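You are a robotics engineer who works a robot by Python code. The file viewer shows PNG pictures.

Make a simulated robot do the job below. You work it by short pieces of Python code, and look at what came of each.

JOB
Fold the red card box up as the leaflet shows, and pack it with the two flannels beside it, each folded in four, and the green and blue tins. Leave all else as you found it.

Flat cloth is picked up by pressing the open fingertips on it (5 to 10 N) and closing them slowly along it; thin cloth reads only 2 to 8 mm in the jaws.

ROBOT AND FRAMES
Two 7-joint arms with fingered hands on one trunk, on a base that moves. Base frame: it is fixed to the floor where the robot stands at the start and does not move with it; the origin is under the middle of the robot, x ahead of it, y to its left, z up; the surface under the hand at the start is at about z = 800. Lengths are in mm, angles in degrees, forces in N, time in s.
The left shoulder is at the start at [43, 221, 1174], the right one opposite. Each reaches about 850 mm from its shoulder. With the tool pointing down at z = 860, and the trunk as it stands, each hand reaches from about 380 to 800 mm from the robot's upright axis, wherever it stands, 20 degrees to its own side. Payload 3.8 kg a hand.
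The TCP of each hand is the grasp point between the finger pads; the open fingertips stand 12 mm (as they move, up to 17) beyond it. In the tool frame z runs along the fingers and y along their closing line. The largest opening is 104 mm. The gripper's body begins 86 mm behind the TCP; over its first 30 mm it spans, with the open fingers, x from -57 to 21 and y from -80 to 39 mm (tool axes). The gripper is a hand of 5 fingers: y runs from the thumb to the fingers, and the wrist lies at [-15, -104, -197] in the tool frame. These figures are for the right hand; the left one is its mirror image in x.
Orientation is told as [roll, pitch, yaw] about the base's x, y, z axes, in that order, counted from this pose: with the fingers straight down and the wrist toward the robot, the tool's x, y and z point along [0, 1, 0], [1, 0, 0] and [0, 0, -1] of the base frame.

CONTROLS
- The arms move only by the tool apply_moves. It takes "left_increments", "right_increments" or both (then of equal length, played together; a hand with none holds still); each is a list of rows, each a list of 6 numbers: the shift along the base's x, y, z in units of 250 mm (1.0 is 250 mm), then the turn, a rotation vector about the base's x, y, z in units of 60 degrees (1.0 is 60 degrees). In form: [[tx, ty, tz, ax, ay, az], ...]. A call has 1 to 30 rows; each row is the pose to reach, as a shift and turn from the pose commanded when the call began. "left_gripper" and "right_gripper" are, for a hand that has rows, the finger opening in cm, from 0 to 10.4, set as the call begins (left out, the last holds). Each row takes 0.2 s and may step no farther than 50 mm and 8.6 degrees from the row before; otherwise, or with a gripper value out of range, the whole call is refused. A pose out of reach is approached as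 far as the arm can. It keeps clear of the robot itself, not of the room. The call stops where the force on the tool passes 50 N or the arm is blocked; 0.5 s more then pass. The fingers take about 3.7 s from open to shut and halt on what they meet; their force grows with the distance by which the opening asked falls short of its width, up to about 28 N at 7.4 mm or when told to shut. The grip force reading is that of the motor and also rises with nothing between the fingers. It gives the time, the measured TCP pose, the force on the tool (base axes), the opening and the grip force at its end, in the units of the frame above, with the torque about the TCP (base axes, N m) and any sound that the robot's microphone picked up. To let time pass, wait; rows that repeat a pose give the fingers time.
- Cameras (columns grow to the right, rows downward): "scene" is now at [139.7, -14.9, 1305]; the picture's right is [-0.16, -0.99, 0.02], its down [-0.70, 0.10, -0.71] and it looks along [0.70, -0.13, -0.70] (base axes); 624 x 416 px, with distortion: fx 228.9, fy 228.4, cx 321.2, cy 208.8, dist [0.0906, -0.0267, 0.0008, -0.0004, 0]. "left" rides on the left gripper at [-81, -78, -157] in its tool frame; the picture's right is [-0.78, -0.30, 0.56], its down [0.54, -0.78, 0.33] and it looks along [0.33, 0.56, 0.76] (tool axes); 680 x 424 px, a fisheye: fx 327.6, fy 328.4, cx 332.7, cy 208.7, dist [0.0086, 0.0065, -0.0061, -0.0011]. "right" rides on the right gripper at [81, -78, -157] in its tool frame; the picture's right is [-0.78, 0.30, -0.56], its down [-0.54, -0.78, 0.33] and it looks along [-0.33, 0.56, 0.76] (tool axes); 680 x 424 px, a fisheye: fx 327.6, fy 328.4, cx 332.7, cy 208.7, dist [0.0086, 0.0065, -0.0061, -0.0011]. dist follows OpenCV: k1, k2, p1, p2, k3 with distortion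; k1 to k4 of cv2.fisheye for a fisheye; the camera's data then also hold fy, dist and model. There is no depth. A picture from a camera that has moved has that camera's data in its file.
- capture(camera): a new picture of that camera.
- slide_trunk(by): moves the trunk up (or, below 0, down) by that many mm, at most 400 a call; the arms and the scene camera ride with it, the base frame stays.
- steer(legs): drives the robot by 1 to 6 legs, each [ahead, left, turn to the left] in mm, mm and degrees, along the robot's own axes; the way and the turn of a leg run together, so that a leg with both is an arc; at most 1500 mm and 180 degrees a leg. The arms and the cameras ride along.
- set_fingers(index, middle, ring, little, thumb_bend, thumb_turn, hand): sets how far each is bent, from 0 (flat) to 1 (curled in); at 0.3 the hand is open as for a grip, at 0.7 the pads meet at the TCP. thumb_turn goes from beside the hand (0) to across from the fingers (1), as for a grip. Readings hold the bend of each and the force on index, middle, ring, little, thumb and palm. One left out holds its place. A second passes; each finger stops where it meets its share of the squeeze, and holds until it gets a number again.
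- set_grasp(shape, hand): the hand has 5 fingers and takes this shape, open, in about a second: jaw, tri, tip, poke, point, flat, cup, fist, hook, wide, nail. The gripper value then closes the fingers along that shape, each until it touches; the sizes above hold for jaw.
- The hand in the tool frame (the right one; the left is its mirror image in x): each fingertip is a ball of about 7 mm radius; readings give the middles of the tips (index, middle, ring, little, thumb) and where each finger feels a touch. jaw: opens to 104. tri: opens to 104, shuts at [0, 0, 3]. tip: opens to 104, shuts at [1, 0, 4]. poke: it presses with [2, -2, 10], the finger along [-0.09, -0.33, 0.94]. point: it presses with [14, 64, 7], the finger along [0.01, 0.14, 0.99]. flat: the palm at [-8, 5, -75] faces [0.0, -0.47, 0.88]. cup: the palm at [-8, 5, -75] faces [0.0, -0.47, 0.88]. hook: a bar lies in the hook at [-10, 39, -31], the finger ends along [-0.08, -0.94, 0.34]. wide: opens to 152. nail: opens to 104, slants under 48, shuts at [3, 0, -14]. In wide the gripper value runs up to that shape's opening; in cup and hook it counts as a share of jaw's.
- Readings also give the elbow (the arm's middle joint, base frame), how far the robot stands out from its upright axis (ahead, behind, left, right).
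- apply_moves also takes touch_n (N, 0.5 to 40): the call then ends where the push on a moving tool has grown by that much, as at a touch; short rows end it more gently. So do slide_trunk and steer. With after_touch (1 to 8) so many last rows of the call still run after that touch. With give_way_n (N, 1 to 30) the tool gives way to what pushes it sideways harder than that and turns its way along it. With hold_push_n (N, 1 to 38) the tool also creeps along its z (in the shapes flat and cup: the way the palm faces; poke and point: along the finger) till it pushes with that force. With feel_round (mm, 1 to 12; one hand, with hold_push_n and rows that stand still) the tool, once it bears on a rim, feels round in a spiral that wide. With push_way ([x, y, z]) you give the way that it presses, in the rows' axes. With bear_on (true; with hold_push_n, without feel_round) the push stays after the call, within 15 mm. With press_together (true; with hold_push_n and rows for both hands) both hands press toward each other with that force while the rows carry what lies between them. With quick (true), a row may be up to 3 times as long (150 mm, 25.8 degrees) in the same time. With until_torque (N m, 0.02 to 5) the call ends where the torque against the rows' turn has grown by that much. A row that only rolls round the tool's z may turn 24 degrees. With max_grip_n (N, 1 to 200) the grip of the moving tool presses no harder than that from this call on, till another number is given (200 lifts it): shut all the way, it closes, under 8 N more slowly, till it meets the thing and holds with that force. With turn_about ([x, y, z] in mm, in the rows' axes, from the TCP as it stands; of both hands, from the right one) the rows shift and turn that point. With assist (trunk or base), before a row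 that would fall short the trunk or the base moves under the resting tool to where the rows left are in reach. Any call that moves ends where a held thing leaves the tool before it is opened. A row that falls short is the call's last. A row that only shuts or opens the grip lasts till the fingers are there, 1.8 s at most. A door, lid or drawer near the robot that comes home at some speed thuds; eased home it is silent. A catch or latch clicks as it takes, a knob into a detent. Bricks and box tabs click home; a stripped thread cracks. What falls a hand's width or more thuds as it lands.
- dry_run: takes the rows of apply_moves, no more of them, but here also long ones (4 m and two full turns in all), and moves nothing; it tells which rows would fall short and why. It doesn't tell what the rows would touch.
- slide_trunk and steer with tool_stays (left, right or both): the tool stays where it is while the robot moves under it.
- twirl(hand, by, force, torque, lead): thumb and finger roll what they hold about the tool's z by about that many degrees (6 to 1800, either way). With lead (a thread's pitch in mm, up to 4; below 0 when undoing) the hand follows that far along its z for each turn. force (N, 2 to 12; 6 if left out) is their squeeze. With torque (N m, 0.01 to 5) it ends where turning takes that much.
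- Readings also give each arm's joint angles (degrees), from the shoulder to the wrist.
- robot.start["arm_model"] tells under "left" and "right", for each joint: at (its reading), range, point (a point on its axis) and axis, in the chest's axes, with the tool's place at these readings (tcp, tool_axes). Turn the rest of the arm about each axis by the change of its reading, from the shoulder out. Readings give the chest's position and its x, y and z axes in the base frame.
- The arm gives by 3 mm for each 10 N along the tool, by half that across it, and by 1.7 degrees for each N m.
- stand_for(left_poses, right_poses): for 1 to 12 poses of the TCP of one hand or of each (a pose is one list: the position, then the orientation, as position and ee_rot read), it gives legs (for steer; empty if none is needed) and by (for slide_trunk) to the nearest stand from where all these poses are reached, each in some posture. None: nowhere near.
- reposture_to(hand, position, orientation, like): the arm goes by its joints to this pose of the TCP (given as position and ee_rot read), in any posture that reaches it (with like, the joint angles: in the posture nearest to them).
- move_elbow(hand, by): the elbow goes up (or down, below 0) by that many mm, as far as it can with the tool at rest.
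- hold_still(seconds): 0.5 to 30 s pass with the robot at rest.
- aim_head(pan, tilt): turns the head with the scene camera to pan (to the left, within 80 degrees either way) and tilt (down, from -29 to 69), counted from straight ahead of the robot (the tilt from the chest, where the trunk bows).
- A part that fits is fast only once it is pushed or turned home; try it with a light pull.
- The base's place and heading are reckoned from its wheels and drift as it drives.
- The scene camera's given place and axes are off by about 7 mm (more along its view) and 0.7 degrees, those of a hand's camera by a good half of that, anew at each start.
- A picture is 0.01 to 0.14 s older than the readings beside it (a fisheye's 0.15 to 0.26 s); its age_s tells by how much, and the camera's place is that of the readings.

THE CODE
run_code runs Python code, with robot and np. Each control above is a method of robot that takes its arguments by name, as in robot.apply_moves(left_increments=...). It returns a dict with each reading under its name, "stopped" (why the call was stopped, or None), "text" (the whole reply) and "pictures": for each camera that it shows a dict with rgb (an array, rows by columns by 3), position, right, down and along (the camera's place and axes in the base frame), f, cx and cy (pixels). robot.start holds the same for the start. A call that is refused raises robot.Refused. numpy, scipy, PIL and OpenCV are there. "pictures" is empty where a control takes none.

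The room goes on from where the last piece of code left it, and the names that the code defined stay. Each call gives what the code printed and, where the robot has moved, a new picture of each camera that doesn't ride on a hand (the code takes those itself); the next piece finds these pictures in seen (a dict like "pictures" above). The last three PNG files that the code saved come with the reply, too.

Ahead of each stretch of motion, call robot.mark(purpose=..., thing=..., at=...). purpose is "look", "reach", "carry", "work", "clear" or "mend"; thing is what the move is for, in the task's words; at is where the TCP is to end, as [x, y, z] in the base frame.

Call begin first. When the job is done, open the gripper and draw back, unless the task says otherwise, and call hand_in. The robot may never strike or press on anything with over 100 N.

Request:
begin()

```text
The code runs in /workdir/runs/start0.
clock: 0.0
left_position: [478.5, 215.5, 988.9]
left_ee_rot: [0.1, -0.5, 0.2]
left_contact_force: [0.0, 0.0, 0.0]
left_moment: [0.0, 0.0, 0.0]
left_grip_width: 103.7
left_grasp_force: 0.1
left_shape: jaw
left_bend: [0.3, 0.3, 0.3, 0.3, 0.3, 0.97]
left_finger forces: [0.0, 0.1, 0.0, 0.1, 0.0, 0.0]
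left_fingertips: [[-5.9, 57.8, 3.2], [10.8, 59.2, 3.6], [28.0, 59.8, -0.4], [43.4, 57.3, -19.1], [0.2, -59.4, 1.8]]
left_joint angles: [37.5, 45.9, -20.6, 127.2, 39.2, -97.8, 39.5]
left_elbow: [175.0, 424.2, 1007.0]
right_position: [395.8, -240.9, 989.9]
right_ee_rot: [0.4, 0.1, -0.4]
right_contact_force: [0.0, 0.0, 0.0]
right_moment: [0.0, 0.0, 0.0]
right_grip_width: 103.7
right_grasp_force: 0.1
right_shape: jaw
right_bend: [0.3, 0.3, 0.3, 0.3, 0.3, 0.97]
right_finger forces: [0.0, 0.0, 0.0, 0.1, 0.0, 0.1]
right_fingertips: [[5.6, 58.2, 3.5], [-10.7, 59.4, 4.1], [-27.9, 58.5, 0.3], [-43.5, 56.8, -18.8], [0.0, -59.1, 1.9]]
right_joint angles: [-7.9, 97.7, 16.4, 143.7, 63.2, -65.9, 64.5]
right_elbow: [82.1, -509.0, 1212.2]
trunk travel left (down, up): [-250.0, 207.0]
robot x, y, heading: [-0.7, 1.8, -0.1]
stands out: [550.0, 330.0, 500.0, 580.0]
chest position: [3.0, 0.1, 1177.9]
chest axes: [[0.9936, 0.0, -0.1132], [0.0, 1.0, 0.0], [0.1132, 0.0, 0.9936]]
head pan, tilt: [-9.2, 38.2]
at 0 s; pictures: scene
```

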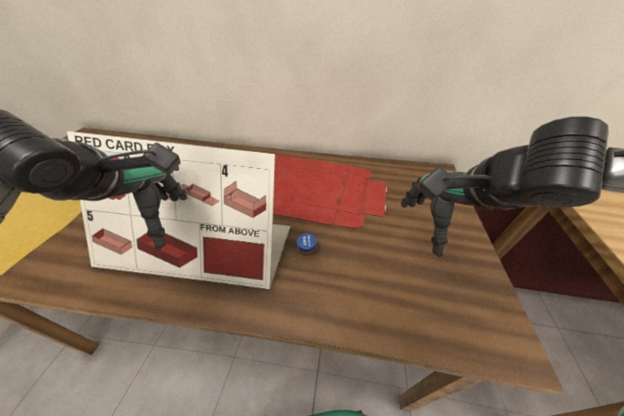

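```python
from PIL import Image
import cv2, os
print(os.getcwd())
def save(p,name,scale=2):
    im=Image.fromarray(np.asarray(p['rgb']).astype(np.uint8))
    im=im.resize((im.width*scale,im.height*scale),Image.LANCZOS)
    im.save(name)
pics={}
for c in ['scene','left','right']:
    r=robot.capture(camera=c)
    p=r['pictures'][c]
    pics[c]=p
    print(c,{k:v for k,v in p.items() if k!='rgb'})
    save(p,c+'.png')
print(robot.start.keys())
print(robot.start['arm_model'])
```

```text
/workdir/runs/start0
scene {'position': array([ 139.7,  -14.9, 1305. ]), 'right': array([-0.1593, -0.9871,  0.0181]), 'down': array([-0.6952,  0.0991, -0.7119]), 'along': array([ 0.7009, -0.126 , -0.702 ]), 'f': 228.9, 'cx': 321.2, 'cy': 208.8, 'fy': 228.4, 'dist': array([ 0.0906, -0.0267,  0.0008, -0.0004,  0.    ]), 'model': 'radial', 'age_s': 0.041}
left {'position': array([ 400. ,  134.9, 1145.1]), 'right': array([-0.2901, -0.7752, -0.5612]), 'down': array([-0.7746,  0.5346, -0.338 ]), 'along': array([ 0.562 ,  0.3367, -0.7555]), 'f': 327.6, 'cx': 332.7, 'cy': 208.7, 'fy': 328.4, 'dist': array([ 0.0086,  0.0065, -0.0061, -0.0011]), 'model': 'fisheye', 'age_s': 0.256}
right {'position': array([ 319. , -160.3, 1148.2]), 'right': array([ 0.2904, -0.7822,  0.5512]), 'down': array([-0.7813, -0.5264, -0.3354]), 'along': array([ 0.5525, -0.3332, -0.764 ]), 'f': 327.6, 'cx': 332.7, 'cy': 208.7, 'fy': 328.4, 'dist': array([ 0.0086,  0.0065, -0.0061, -0.0011]), 'model': 'fisheye', 'age_s': 0.242}
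dict_keys(['stopped', 'text', 'clock', 'left_position', 'left_ee_rot', 'left_contact_force', 'left_moment', 'left_grip_width', 'left_grasp_force', 'left_shape', 'left_bend', 'left_finger forces', 'left_fingertips', 'left_joint angles', 'left_elbow', 'right_position', 'right_ee_rot', 'right_contact_force', 'right_moment', 'right_grip_width', 'right_grasp_force', 'right_shape', 'right_bend', 'right_finger forces', 'right_fingertips', 'right_joint angles', 'right_elbow', 'trunk travel left (down, up)', 'robot x, y, heading', 'stands out', 'chest position', 'chest axes', 'head pan, tilt', 'pictures', 'arm_model'])
{'left': {'at': [37.49, 45.93, -20.59, 127.23, 39.19, -97.82, 39.46], 'range': [[-66.0, 170.0], [-23.0, 147.0], [-147.0, 147.0], [2.0, 144.0], [-164.0, 164.0], [-115.0, 115.0], [-172.0, 172.0]], 'point': [[39.8, 152.1, 0.2], [39.8, 221.1, 0.2], [76.9, 284.1, -48.1], [189.9, 423.7, -150.0], [264.0, 370.2, -90.4], [366.0, 229.8, 49.6], [404.3, 230.0, 10.0]], 'axis': [[0.0, -1.0, 0.0], [0.7933, 0.0, 0.6088], [-0.4234, -0.7185, 0.5517], [0.1305, -0.6511, -0.7477], [-0.4577, 0.6295, -0.6279], [-0.4547, -0.7726, -0.4431], [-0.6947, -0.0037, 0.7193]], 'slides': [False, False, False, False, False, False, False], 'tcp': [493.8, 215.6, -133.5], 'tool_axes': [[-0.0032, 1.0, 0.0021], [0.9925, 0.0029, 0.1219], [0.1219, 0.0025, -0.9925]]}, 'right': {'at': [-7.85, 97.69, 16.36, 143.7, 63.15, -65.88, 64.53], 'range': [[-66.0, 170.0], [-23.0, 147.0], [-147.0, 147.0], [2.0, 144.0], [-164.0, 164.0], [-115.0, 115.0], [-172.0, 172.0]], 'point': [[39.8, -152.1, 0.2], [39.8, -221.1, 0.2], [41.4, -307.9, 11.9], [74.3, -509.4, 43.3], [158.1, -439.7, 46.9], [285.4, -256.5, 42.3], [323.2, -256.5, 2.4]], 'axis': [[0.0, -1.0, 0.0], [-0.9906, 0.0, 0.1365], [0.0183, -0.991, 0.1325], [-0.1493, 0.1284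, 0.9804], [0.5706, 0.821, -0.0206], [0.6531, -0.4384, 0.6175], [0.6877, 0.0017, -0.726]], 'slides': [False, False, False, False, False, False, False], 'tcp': [411.4, -240.8, -141.9], 'tool_axes': [[0.0056, 1.0, 0.0076], [0.9937, -0.0064, 0.1122], [0.1123, 0.007, -0.9937]]}}
at 0 s; pictures: scene.png, left.png, right.png
```

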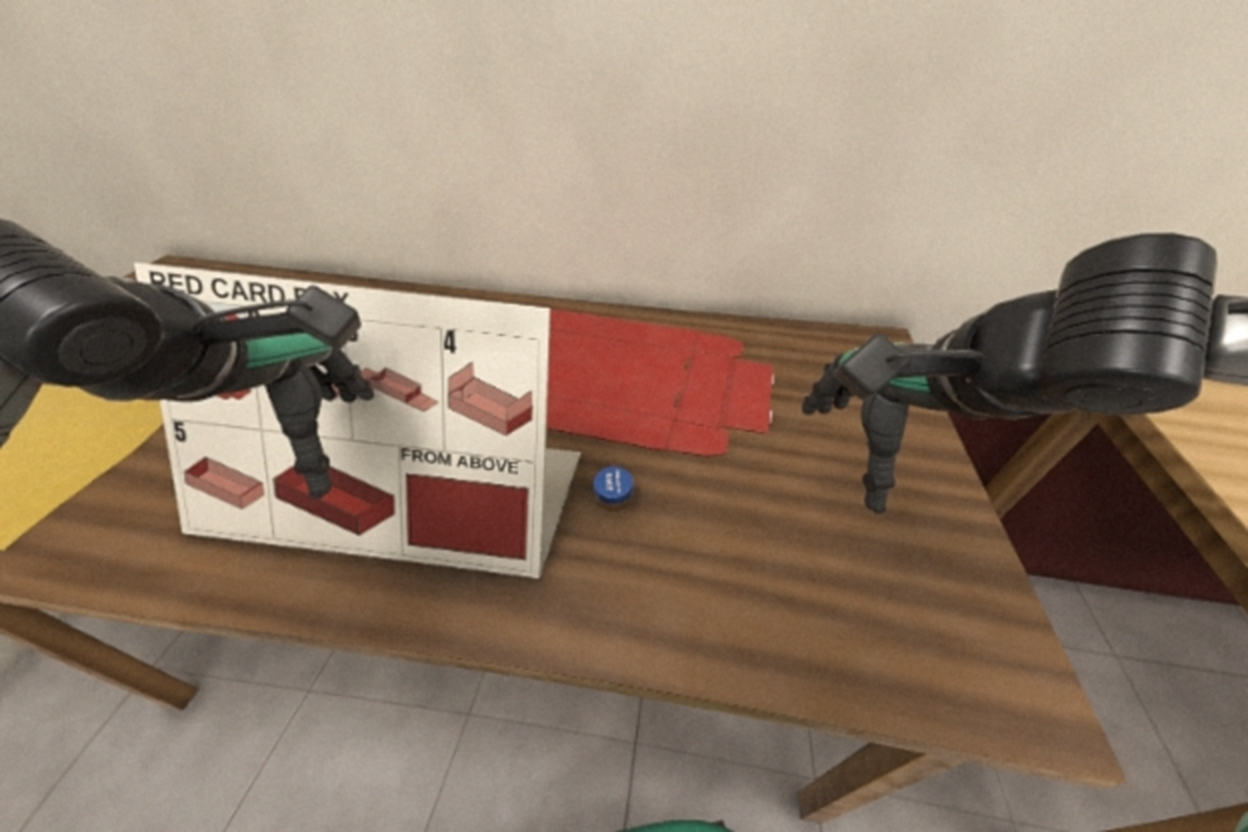

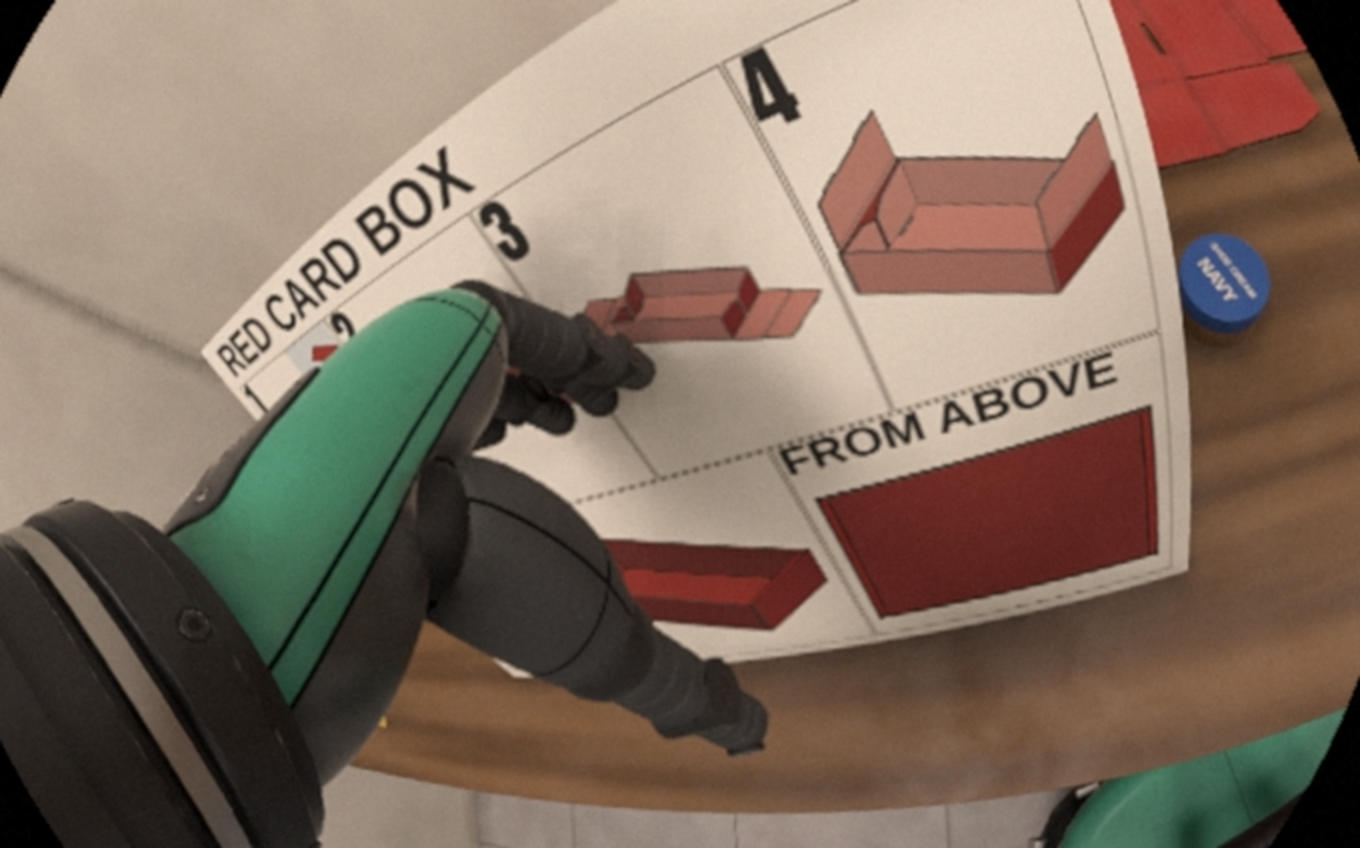

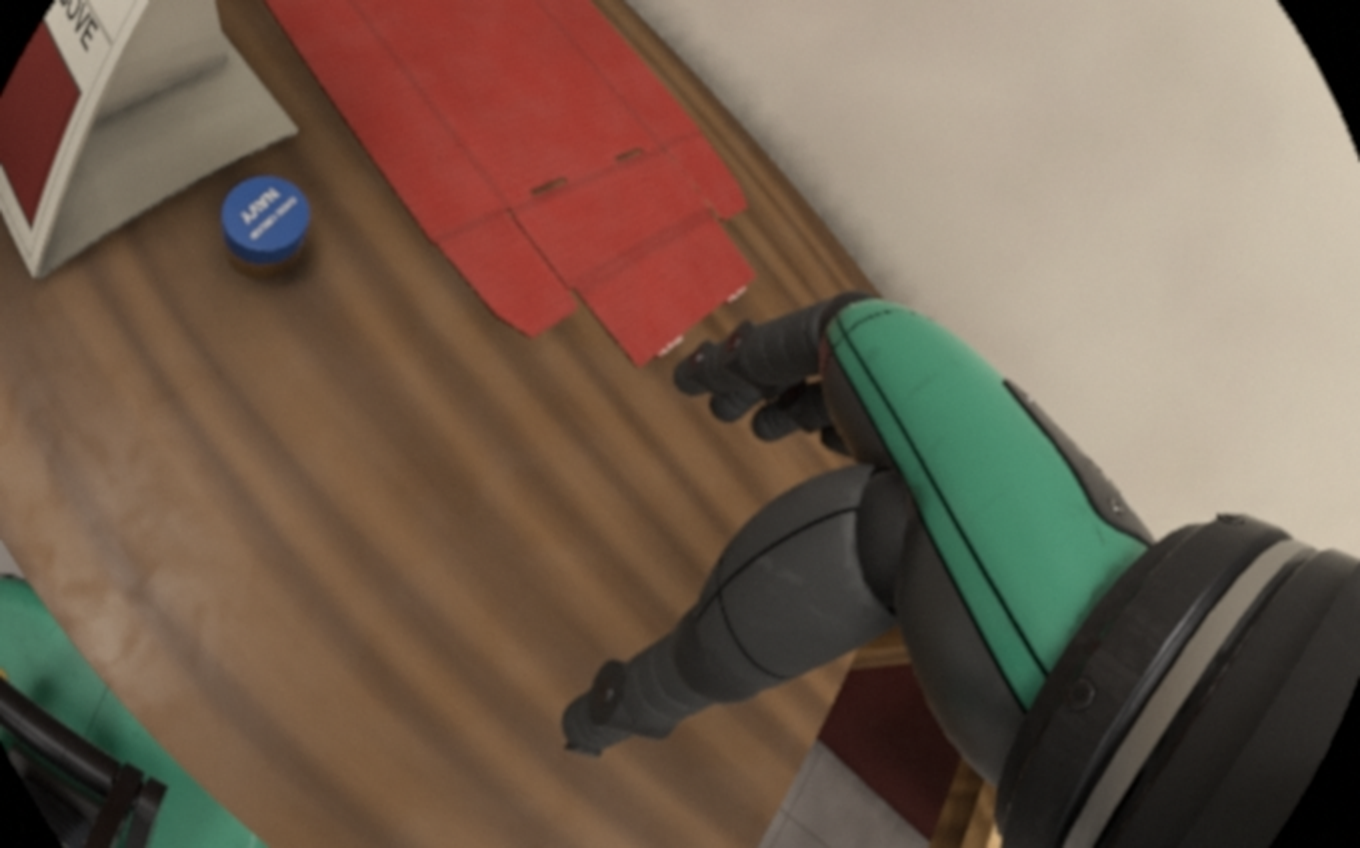

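```python
import numpy as np, cv2
from scipy.spatial.transform import Rotation as Rot
def K(p): return np.array([[p['f'],0,p['cx']],[0,p.get('fy',p['f']),p['cy']],[0,0,1.]])
def Rm(p): return np.array([p['right'],p['down'],p['along']],float)
def ray(p,u,v):
    pt=np.array([[[u,v]]],float)
    if p['model']=='fisheye':
        n=cv2.fisheye.undistortPoints(pt,K(p),np.array(p['dist'],float))[0,0]
    else:
        n=cv2.undistortPointsIter(pt,K(p),np.array(p['dist'],float),None,None,(3,100,1e-9))[0,0]
    d=Rm(p).T@np.array([n[0],n[1],1.]); return d/np.linalg.norm(d)
def hit(p,u,v,z=800):
    d=ray(p,u,v); o=np.array(p['position'],float); return o+d*(z-o[2])/d[2]
def proj(p,X):
    X=np.atleast_2d(np.array(X,float)); c=(X-p['position'])@Rm(p).T
    if p['model']=='fisheye':
        r=np.hypot(c[:,0],c[:,1]); th=np.arctan2(r,c[:,2]); k=p['dist']
        td=th*(1+k[0]*th**2+k[1]*th**4+k[2]*th**6+k[3]*th**8)
        s=td/np.maximum(r,1e-9)
        return np.stack([p['f']*c[:,0]*s+p['cx'],p['fy']*c[:,1]*s+p['cy']],1)
    uv,_=cv2.projectPoints(c.reshape(-1,1,3),np.zeros(3),np.zeros(3),K(p),np.array(p['dist'],float))
    return uv[:,0]
def tri(obs):
    A=np.zeros((3,3));b=np.zeros(3)
    for p,u,v in obs:
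        d=ray(p,u,v);M=np.eye(3)-np.outer(d,d);A+=M;b+=M@p['position']
    X=np.linalg.solve(A,b)
    return X,[np.round(proj(p,X)[0]-[u,v],1) for p,u,v in obs]
def ortho(p,x0,x1,y0,y1,z=800,s=2.0,name=None,grid=50):
    # top view: up = +x, left = +y
    xs=np.arange(x1,x0,-1/s); ys=np.arange(y1,y0,-1/s)
    X,Y=np.meshgrid(xs,ys,indexing='ij')
    P=np.stack([X.ravel(),Y.ravel(),np.full(X.size,z)],1)
    c=(P-p['position'])@Rm(p).T
    if p['model']=='fisheye': uv=proj(p,P)
    else:
        xn=c[:,0]/c[:,2];yn=c[:,1]/c[:,2];r2=xn**2+yn**2;k=p['dist']
        f=1+k[0]*r2+k[1]*r2**2+k[4]*r2**3
        uv=np.stack([p['f']*(xn*f+2*k[2]*xn*yn+k[3]*(r2+2*xn**2))+p['cx'],p['fy']*(yn*f+k[2]*(r2+2*yn**2)+2*k[3]*xn*yn)+p['cy']],1)
        uv[(r2>3.2)|(c[:,2]<=0)]=-10
    im=cv2.remap(np.asarray(p['rgb']).astype(np.uint8),uv[:,0].reshape(X.shape).astype(np.float32),uv[:,1].reshape(X.shape).astype(np.float32),cv2.INTER_CUBIC)
    im=np.ascontiguousarray(im)
    if grid:
        ov=im.copy()
        for x in np.arange(np.ceil(x0/grid)*grid,x1,grid):
            r=int(round((x1-x)*s)); cv2.line(ov,(0,r),(im.shape[1],r),(0,255,255),1); cv2.putText(im,str(int(x)),(2,r-2),0,0.45,(255,255,255),1); cv2.putText(ov,str(int(x)),(2,r-2),0,0.45,(255,255,255),1)
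        for y in np.arange(np.ceil(y0/grid)*grid,y1,grid):
            c_=int(round((y1-y)*s)); cv2.line(ov,(c_,0),(c_,im.shape[0]),(0,255,255),1); cv2.putText(im,str(int(y)),(c_+2,12),0,0.45,(255,255,255),1); cv2.putText(ov,str(int(y)),(c_+2,12),0,0.45,(255,255,255),1)
        im=cv2.addWeighted(im,0.75,ov,0.25,0)
    if name: Image.fromarray(im).save(name)
    return im
def crop(p,u0,u1,v0,v1,s,name):
    im=Image.fromarray(np.asarray(p['rgb']).astype(np.uint8)[v0:v1,u0:u1]); im=im.resize((im.width*s,im.height*s),Image.BICUBIC); im.save(name)
pics0=dict(pics)
robot.mark(purpose='look',thing='flannels, tins and leaflet on the table',at=[478.5,215.5,988.9])
r=robot.aim_head(pan=35,tilt=40)
print(r['text'][-400:])
p=robot.capture(camera='scene')['pictures']['scene']; pL=p
save(p,'scene.png')
```

```text
6.8, -18.8], [0.0, -59.1, 1.9]]
right_joint angles: [-7.9, 97.7, 16.4, 143.7, 63.2, -65.9, 64.5]
right_elbow: [82.1, -509.0, 1212.2]
trunk travel left (down, up): [-250.0, 207.0]
robot x, y, heading: [-0.7, 1.8, -0.1]
stands out: [550.0, 330.0, 500.0, 580.0]
chest position: [3.0, -0.0, 1177.9]
chest axes: [[0.9936, 0.0, -0.1132], [0.0, 1.0, 0.0], [0.1132, 0.0, 0.9936]]
head pan, tilt: [35.0, 39.9]
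at 2 s; pictures: scene, scene.png
```

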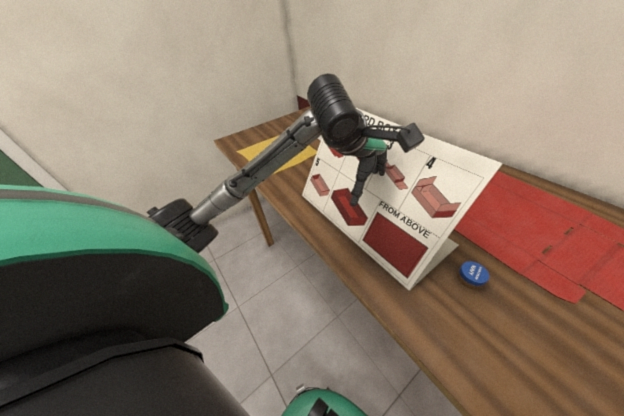

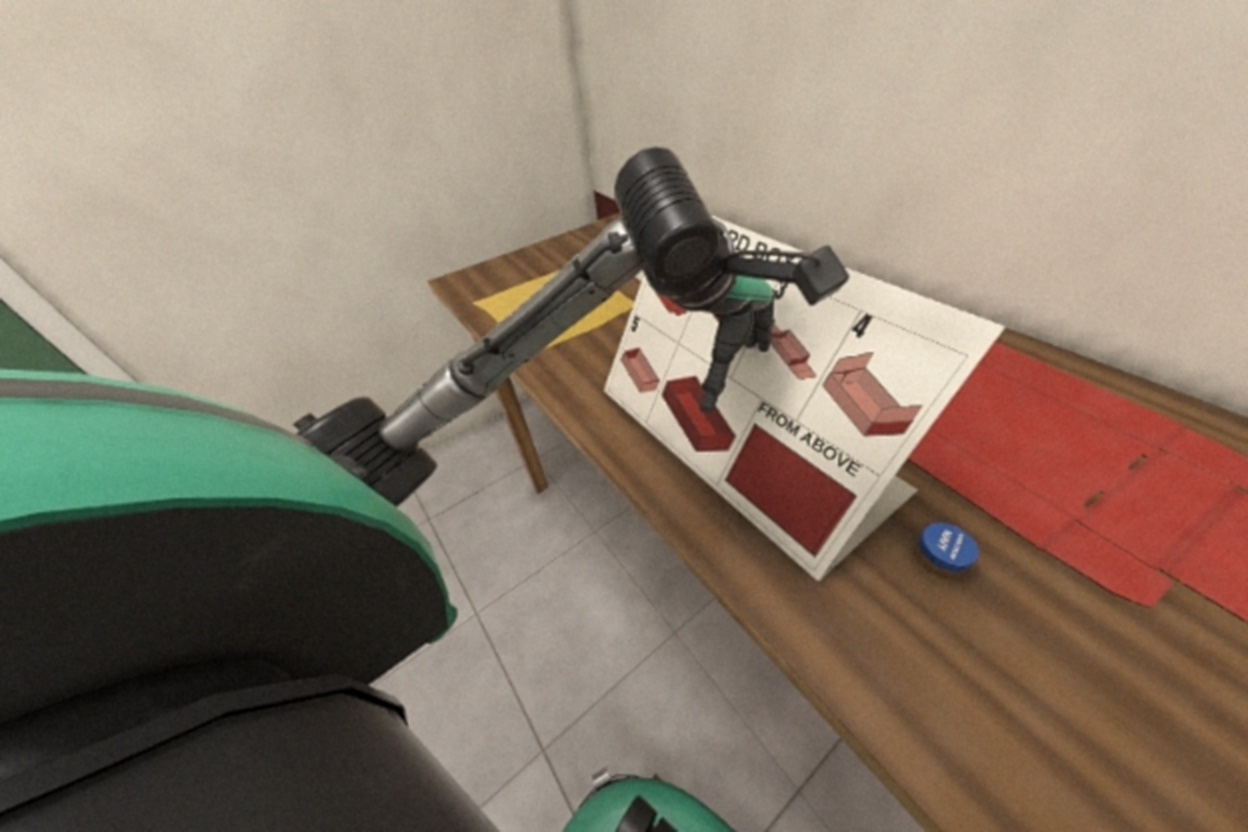

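```python
a=ortho(pics0['scene'],150,950,-700,1100,s=0.75,name='o1.png',grid=100)
b=ortho(pL,150,950,-700,1300,s=0.7,name='o2.png',grid=100)
c=ortho(pics0['right'],350,900,-450,350,s=1.6,name='o3.png',grid=50)
```

```text
at 2 s; pictures: o1.png, o2.png, o3.png
```

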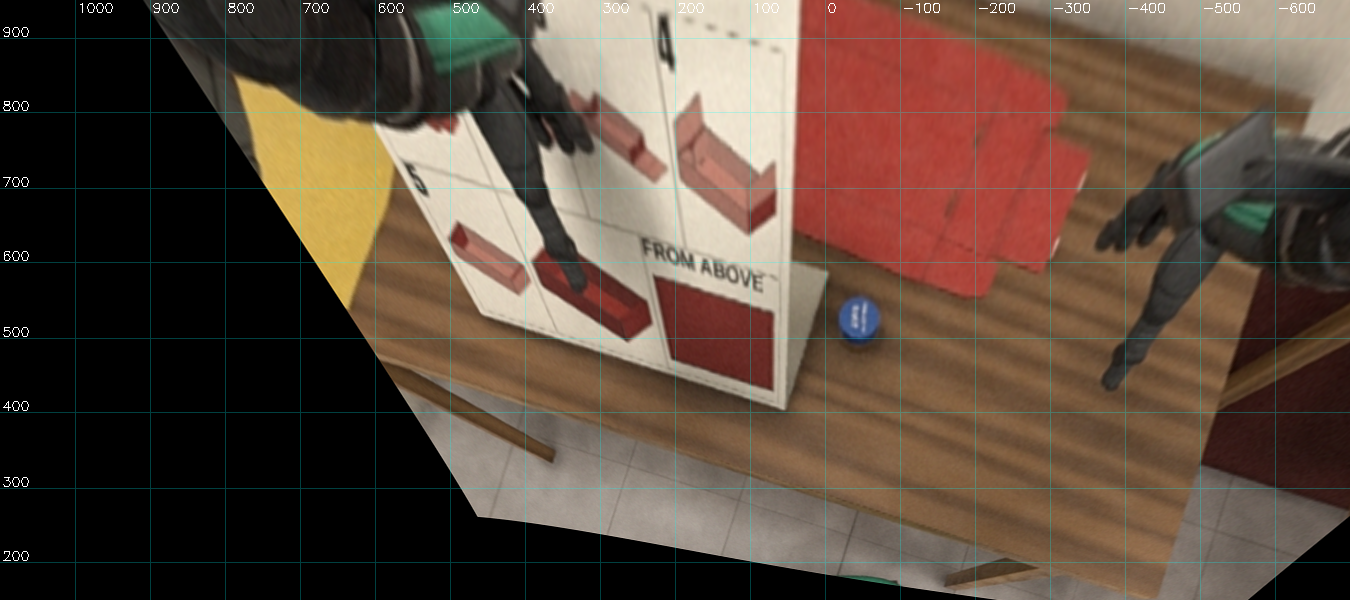

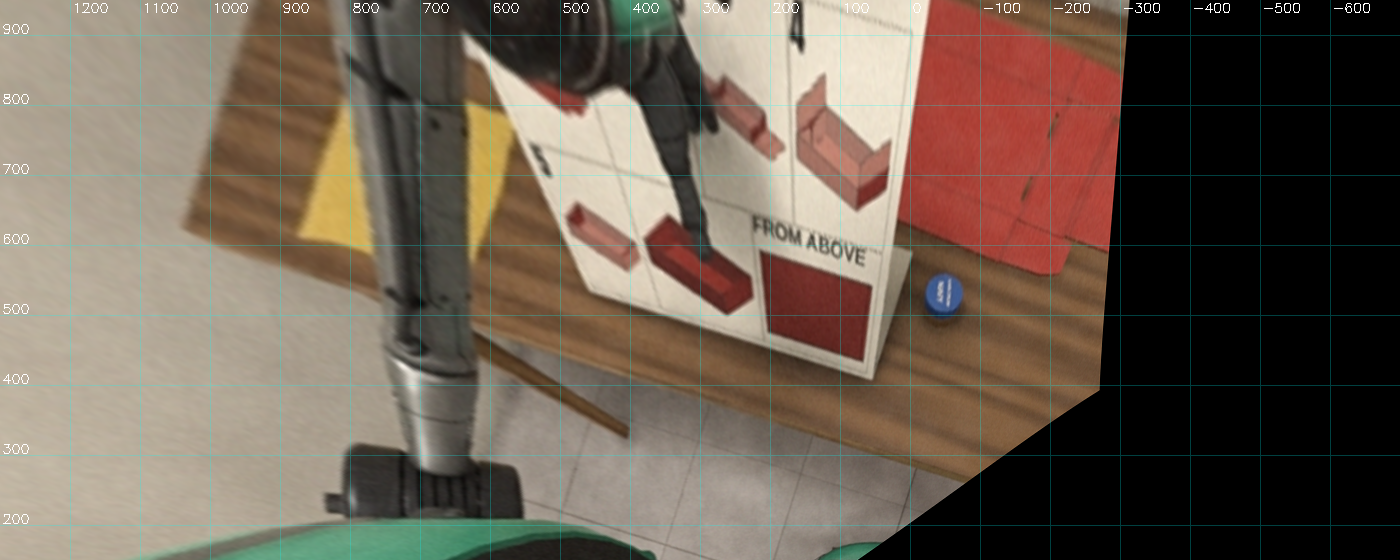

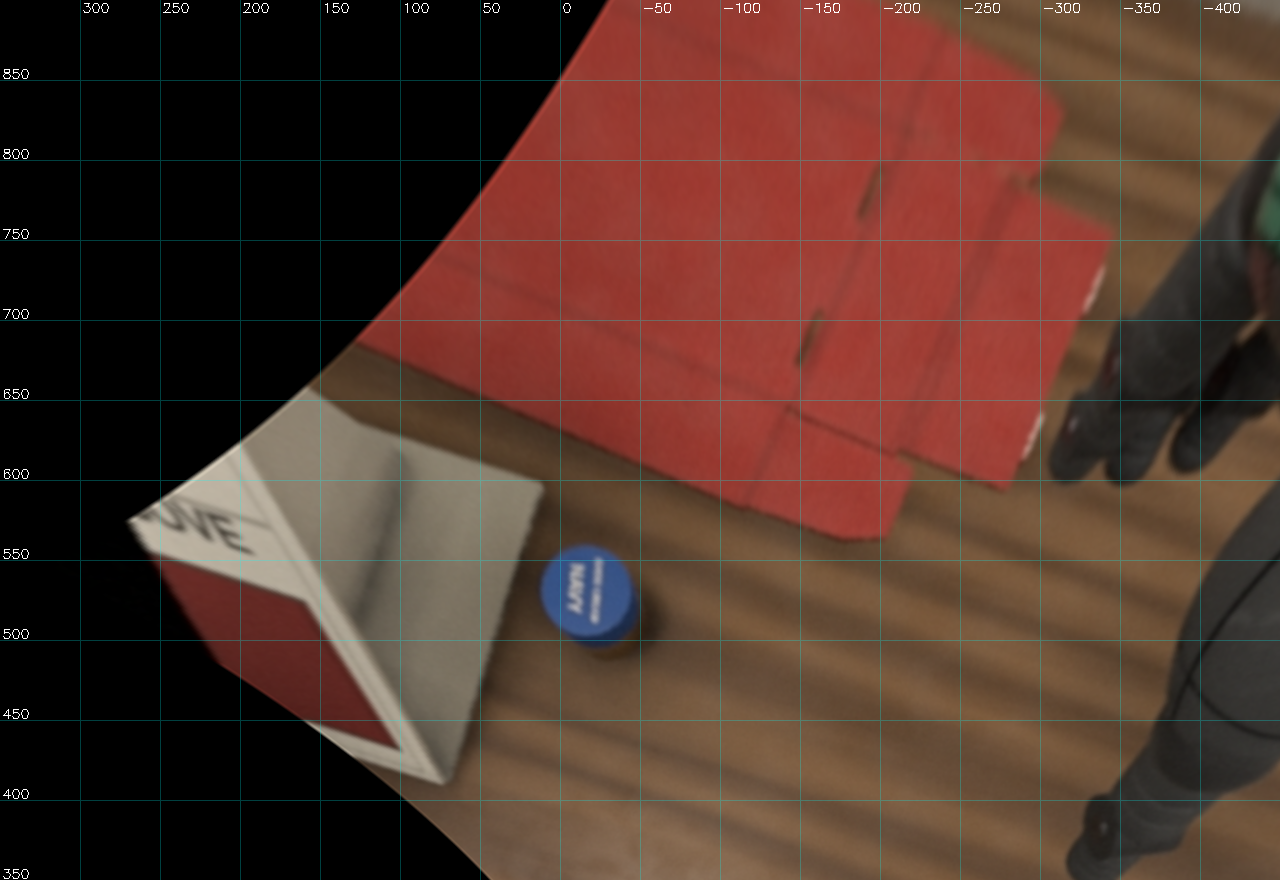

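```python
robot.mark(purpose='look',thing='things behind the leaflet',at=[478.5,215.5,1189])
r=robot.slide_trunk(by=200)
print(r['text'])
r=robot.aim_head(pan=12,tilt=42)
def cap(names=('scene','left','right'),scale=2):
    out={}
    for c in names:
        p=robot.capture(camera=c)['pictures'][c]; out[c]=p
        if scale: save(p,c+'.png',scale)
    return out
pics1=cap()
```

```text
clock: 4.5
left_position: [478.6, 215.9, 1187.4]
left_ee_rot: [0.1, -0.5, 0.2]
left_contact_force: [-0.2, 0.0, 0.4]
left_moment: [0.01, 0.02, 0.01]
left_grip_width: 103.7
left_grasp_force: 0.1
left_shape: jaw
left_bend: [0.3, 0.3, 0.3, 0.3, 0.3, 0.97]
left_finger forces: [0.0, 0.1, 0.2, 0.1, 0.0, 0.0]
left_fingertips: [[-5.9, 57.8, 3.2], [10.8, 59.2, 3.6], [28.0, 59.8, -0.4], [43.4, 57.3, -19.1], [0.2, -59.4, 1.8]]
left_joint angles: [32.9, 40.5, -21.2, 120.1, 35.2, -96.6, 34.6]
left_elbow: [158.1, 402.0, 1203.1]
right_position: [395.8, -240.9, 1188.9]
right_ee_rot: [0.4, 0.1, -0.4]
right_contact_force: [-0.2, 0.3, 0.2]
right_moment: [-0.04, -0.02, -0.03]
right_grip_width: 103.7
right_grasp_force: 0.0
right_shape: jaw
right_bend: [0.3, 0.3, 0.3, 0.3, 0.3, 0.97]
right_finger forces: [0.0, 0.0, 0.0, 0.0, 0.1, 0.0]
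right_fingertips: [[5.6, 58.2, 3.5], [-10.7, 59.4, 4.1], [-27.9, 58.5, 0.3], [-43.5, 56.8, -18.8], [0.0, -59.1, 1.9]]
right_joint angles: [-20.0, 112.3, 17.2, 137.2, 65.1, -53.4, 70.5]
right_elbow: [77.0, -488.0, 1482.0]
trunk travel left (down, up): [-450.0, 7.0]
robot x, y, heading: [-0.7, 1.8, -0.1]
stands out: [550.0, 330.0, 480.0, 560.0]
chest position: [-29.7, 0.1, 1380.0]
chest axes: [[1.0, 0.0, -0.0005], [0.0, 1.0, 0.0], [0.0005, 0.0, 1.0]]
head pan, tilt: [35.0, 39.9]
at 6 s; pictures: scene, scene.png, left.png, right.png
```

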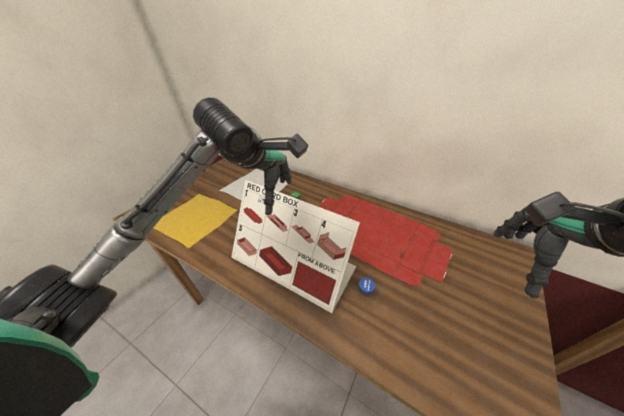

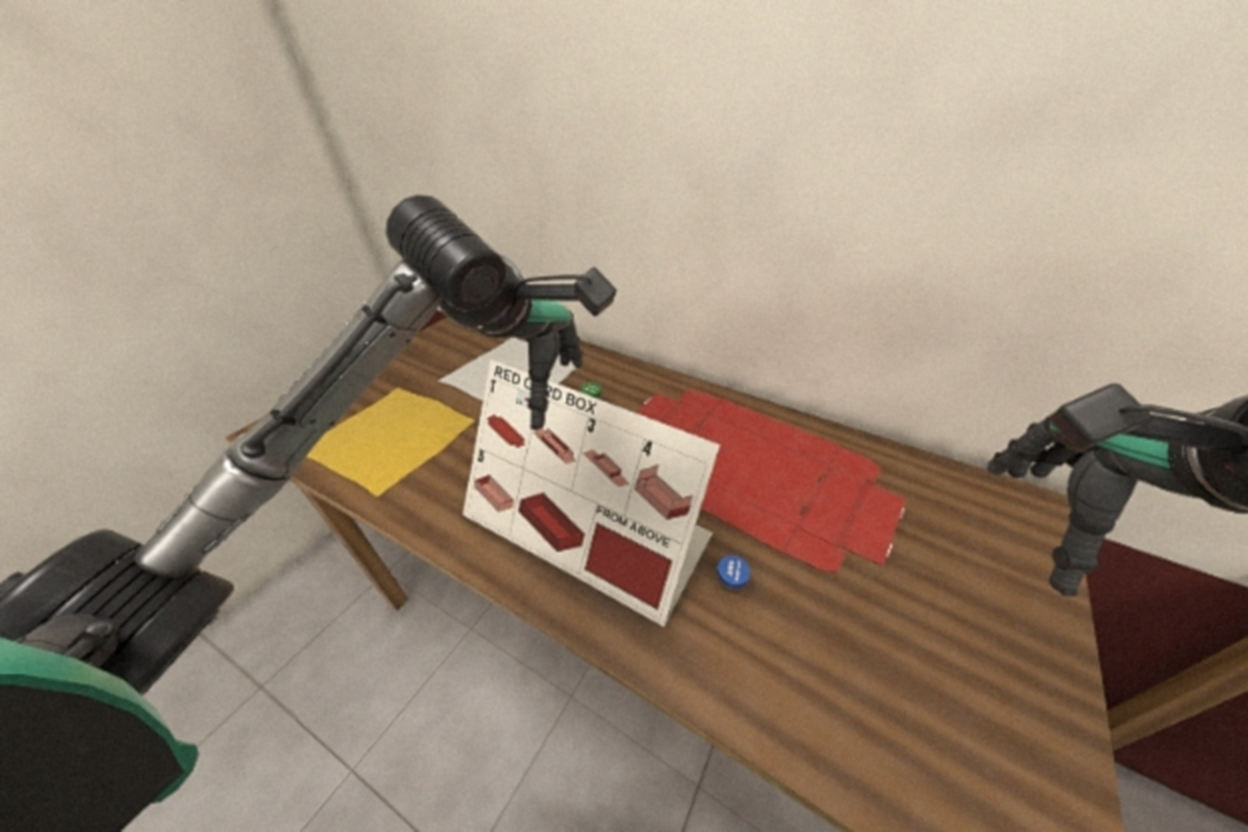

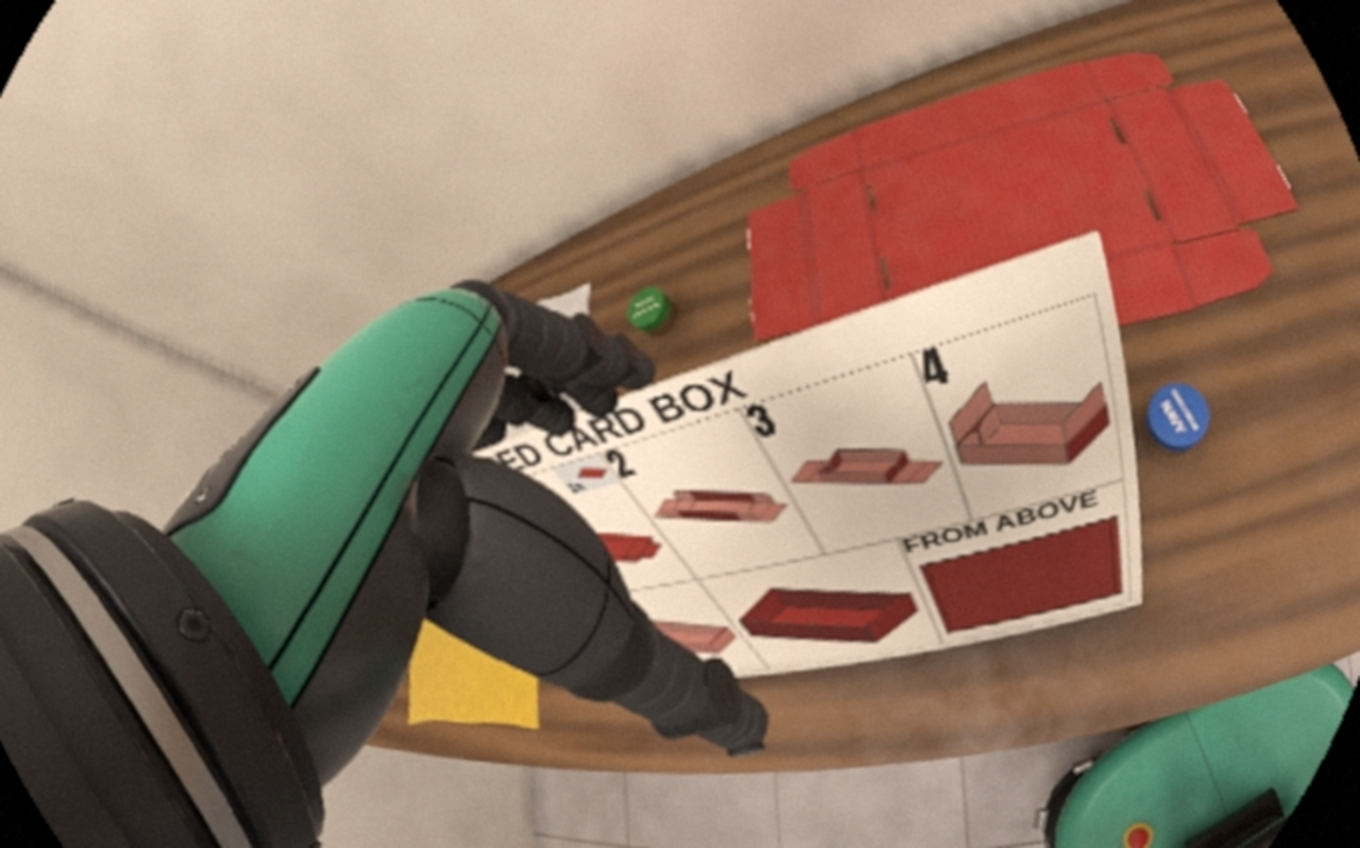

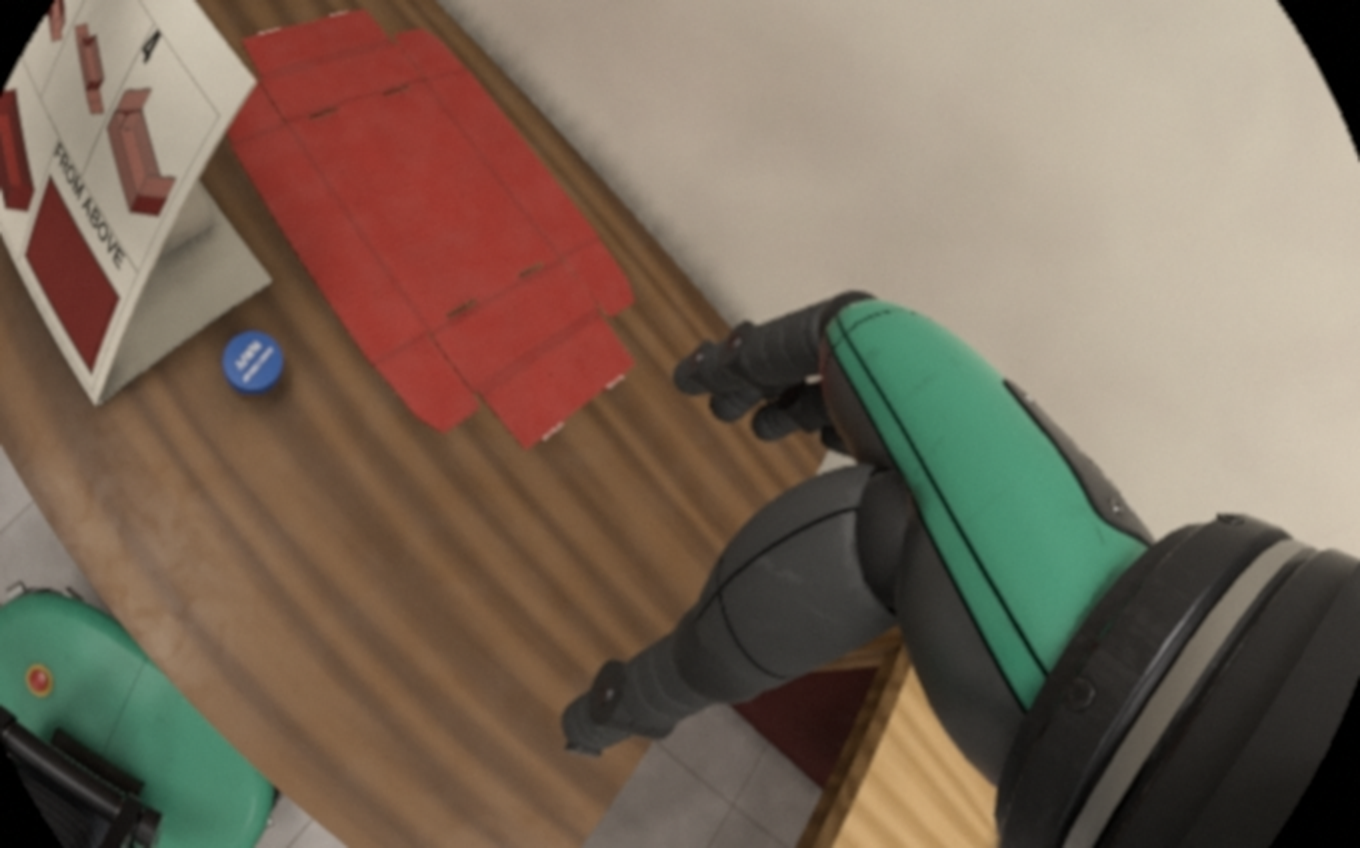

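```python
a=ortho(pics1['scene'],100,1350,-750,1250,s=0.7,name='o1.png',grid=100)
b=ortho(pics1['left'],350,1150,-450,750,s=1.2,name='o2.png',grid=50)
c=ortho(pics1['right'],450,1100,-450,400,s=1.6,name='o3.png',grid=50)
```

```text
at 6 s; pictures: o1.png, o2.png, o3.png
```

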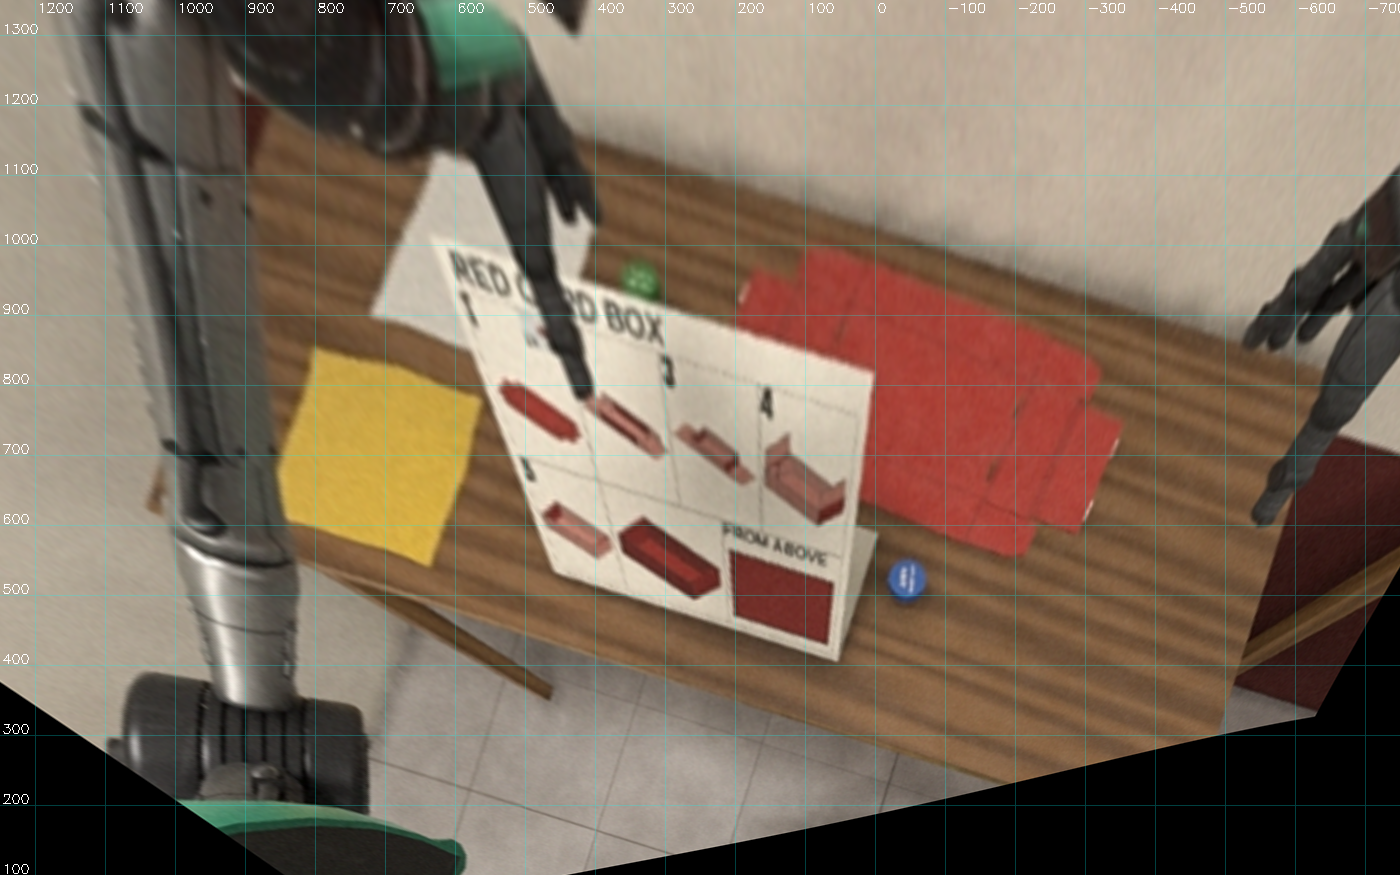

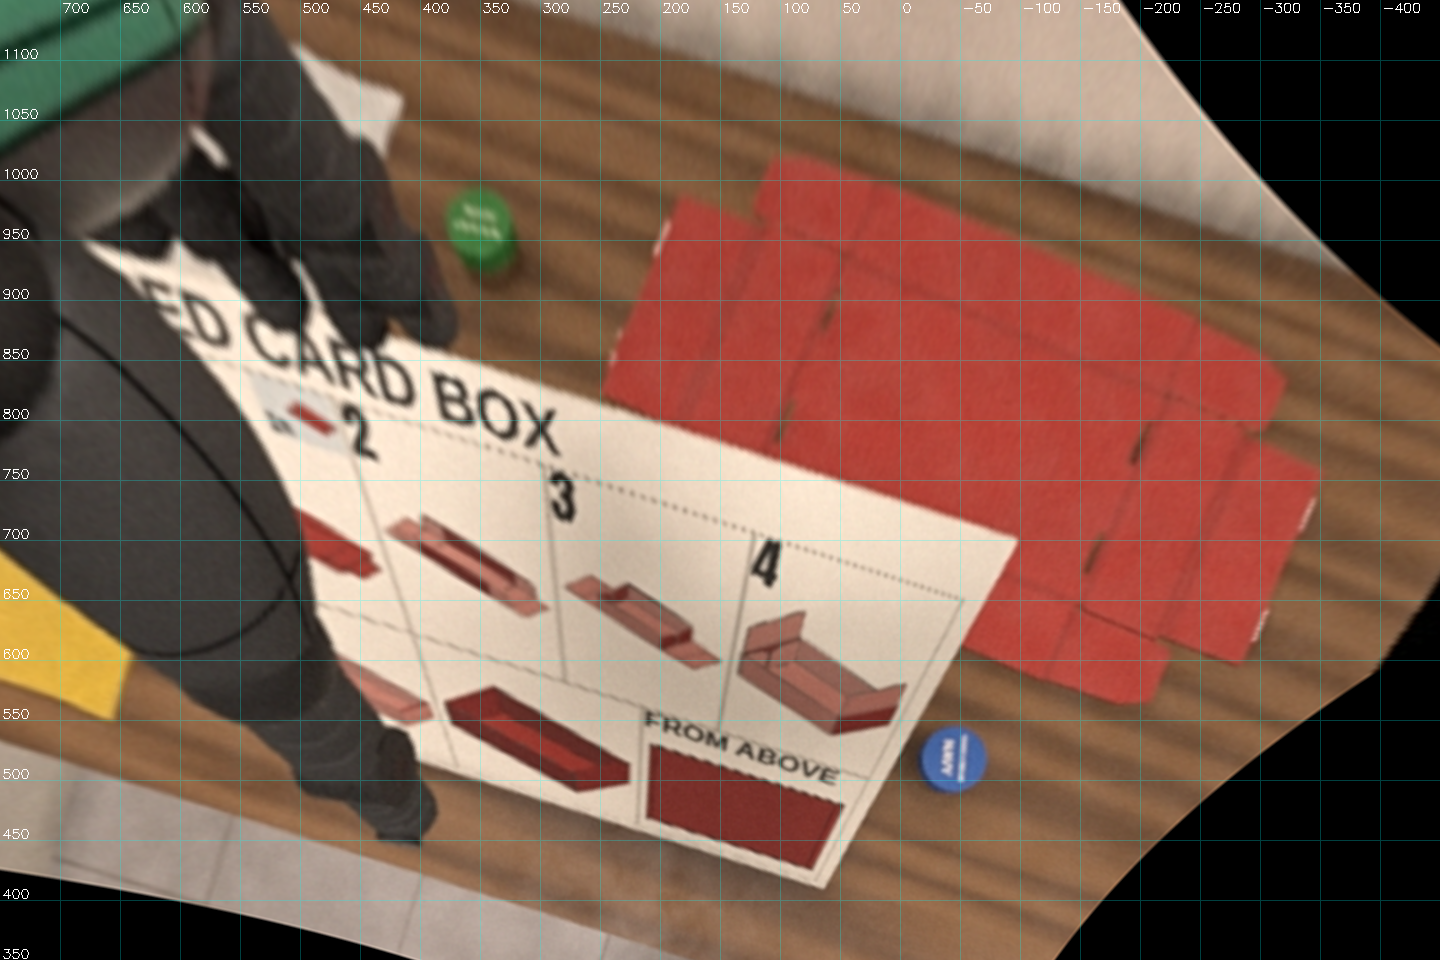

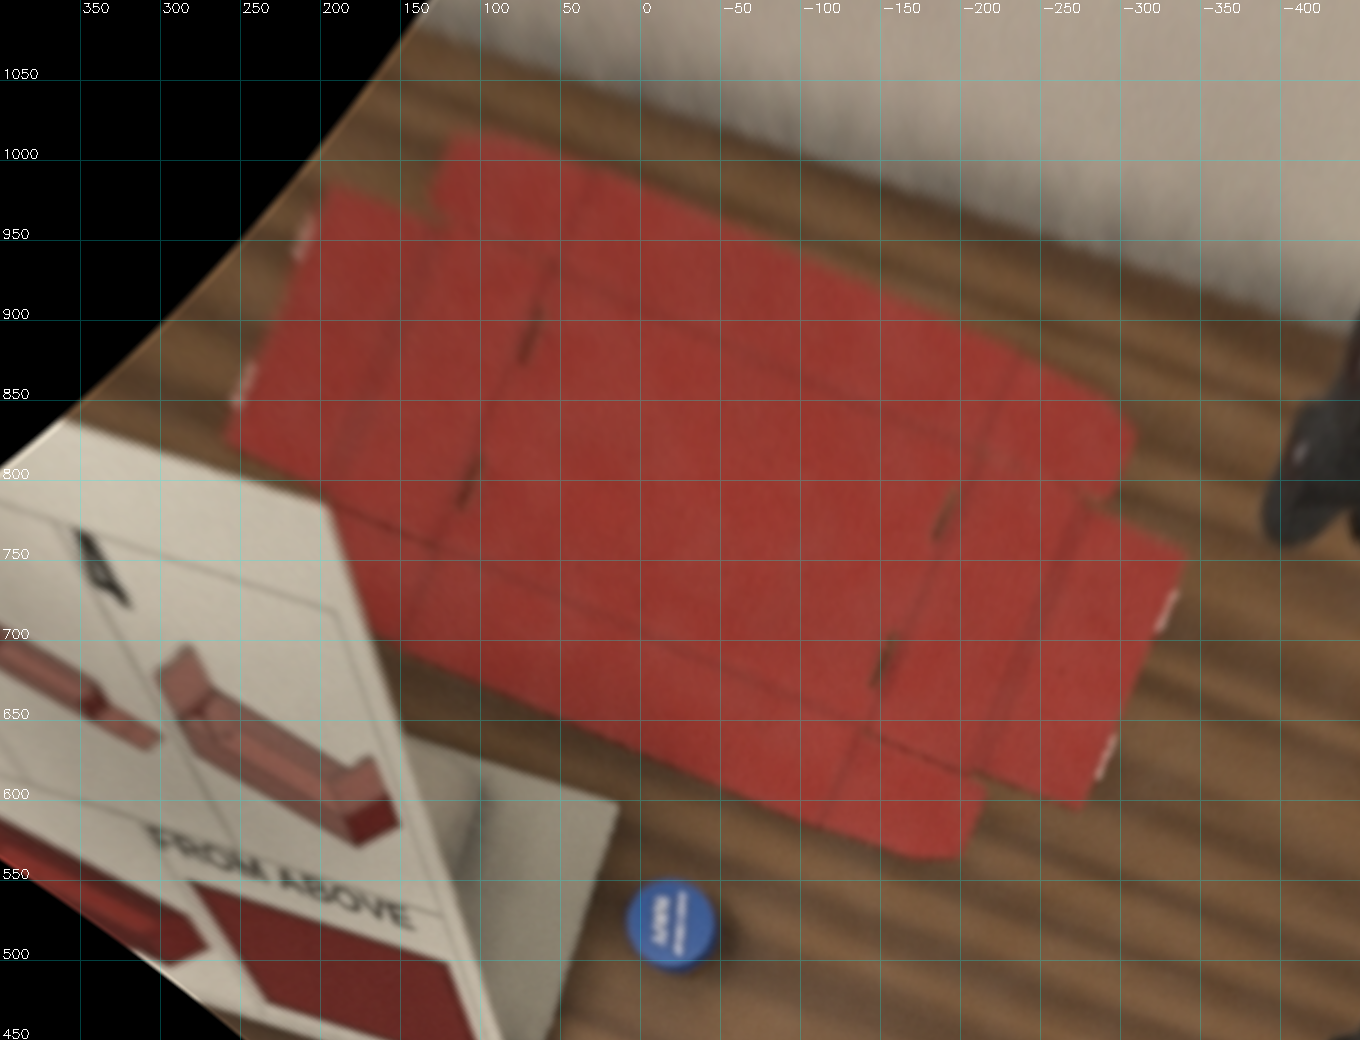

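```python
def capavg(c,n=8):
    ps=[robot.capture(camera=c)['pictures'][c] for i in range(n)]
    p=dict(ps[-1]); p['rgb']=np.mean([q['rgb'].astype(float) for q in ps],0).round().astype(np.uint8)
    print('noise',np.std(ps[0]['rgb'].astype(float)-ps[-1]['rgb']))
    return p
pics1={c:capavg(c) for c in ['scene','left','right']}
crop(pics0['left'],280,600,30,200,5,'o1.png')
crop(pics1['left'],350,660,10,190,5,'o2.png')
crop(pics1['right'],100,340,0,240,5,'o3.png')
```

```text
noise 2.505828480310868
noise 5.772245849063513
noise 1.4079453590574673
at 6 s; pictures: o1.png, o2.png, o3.png
```

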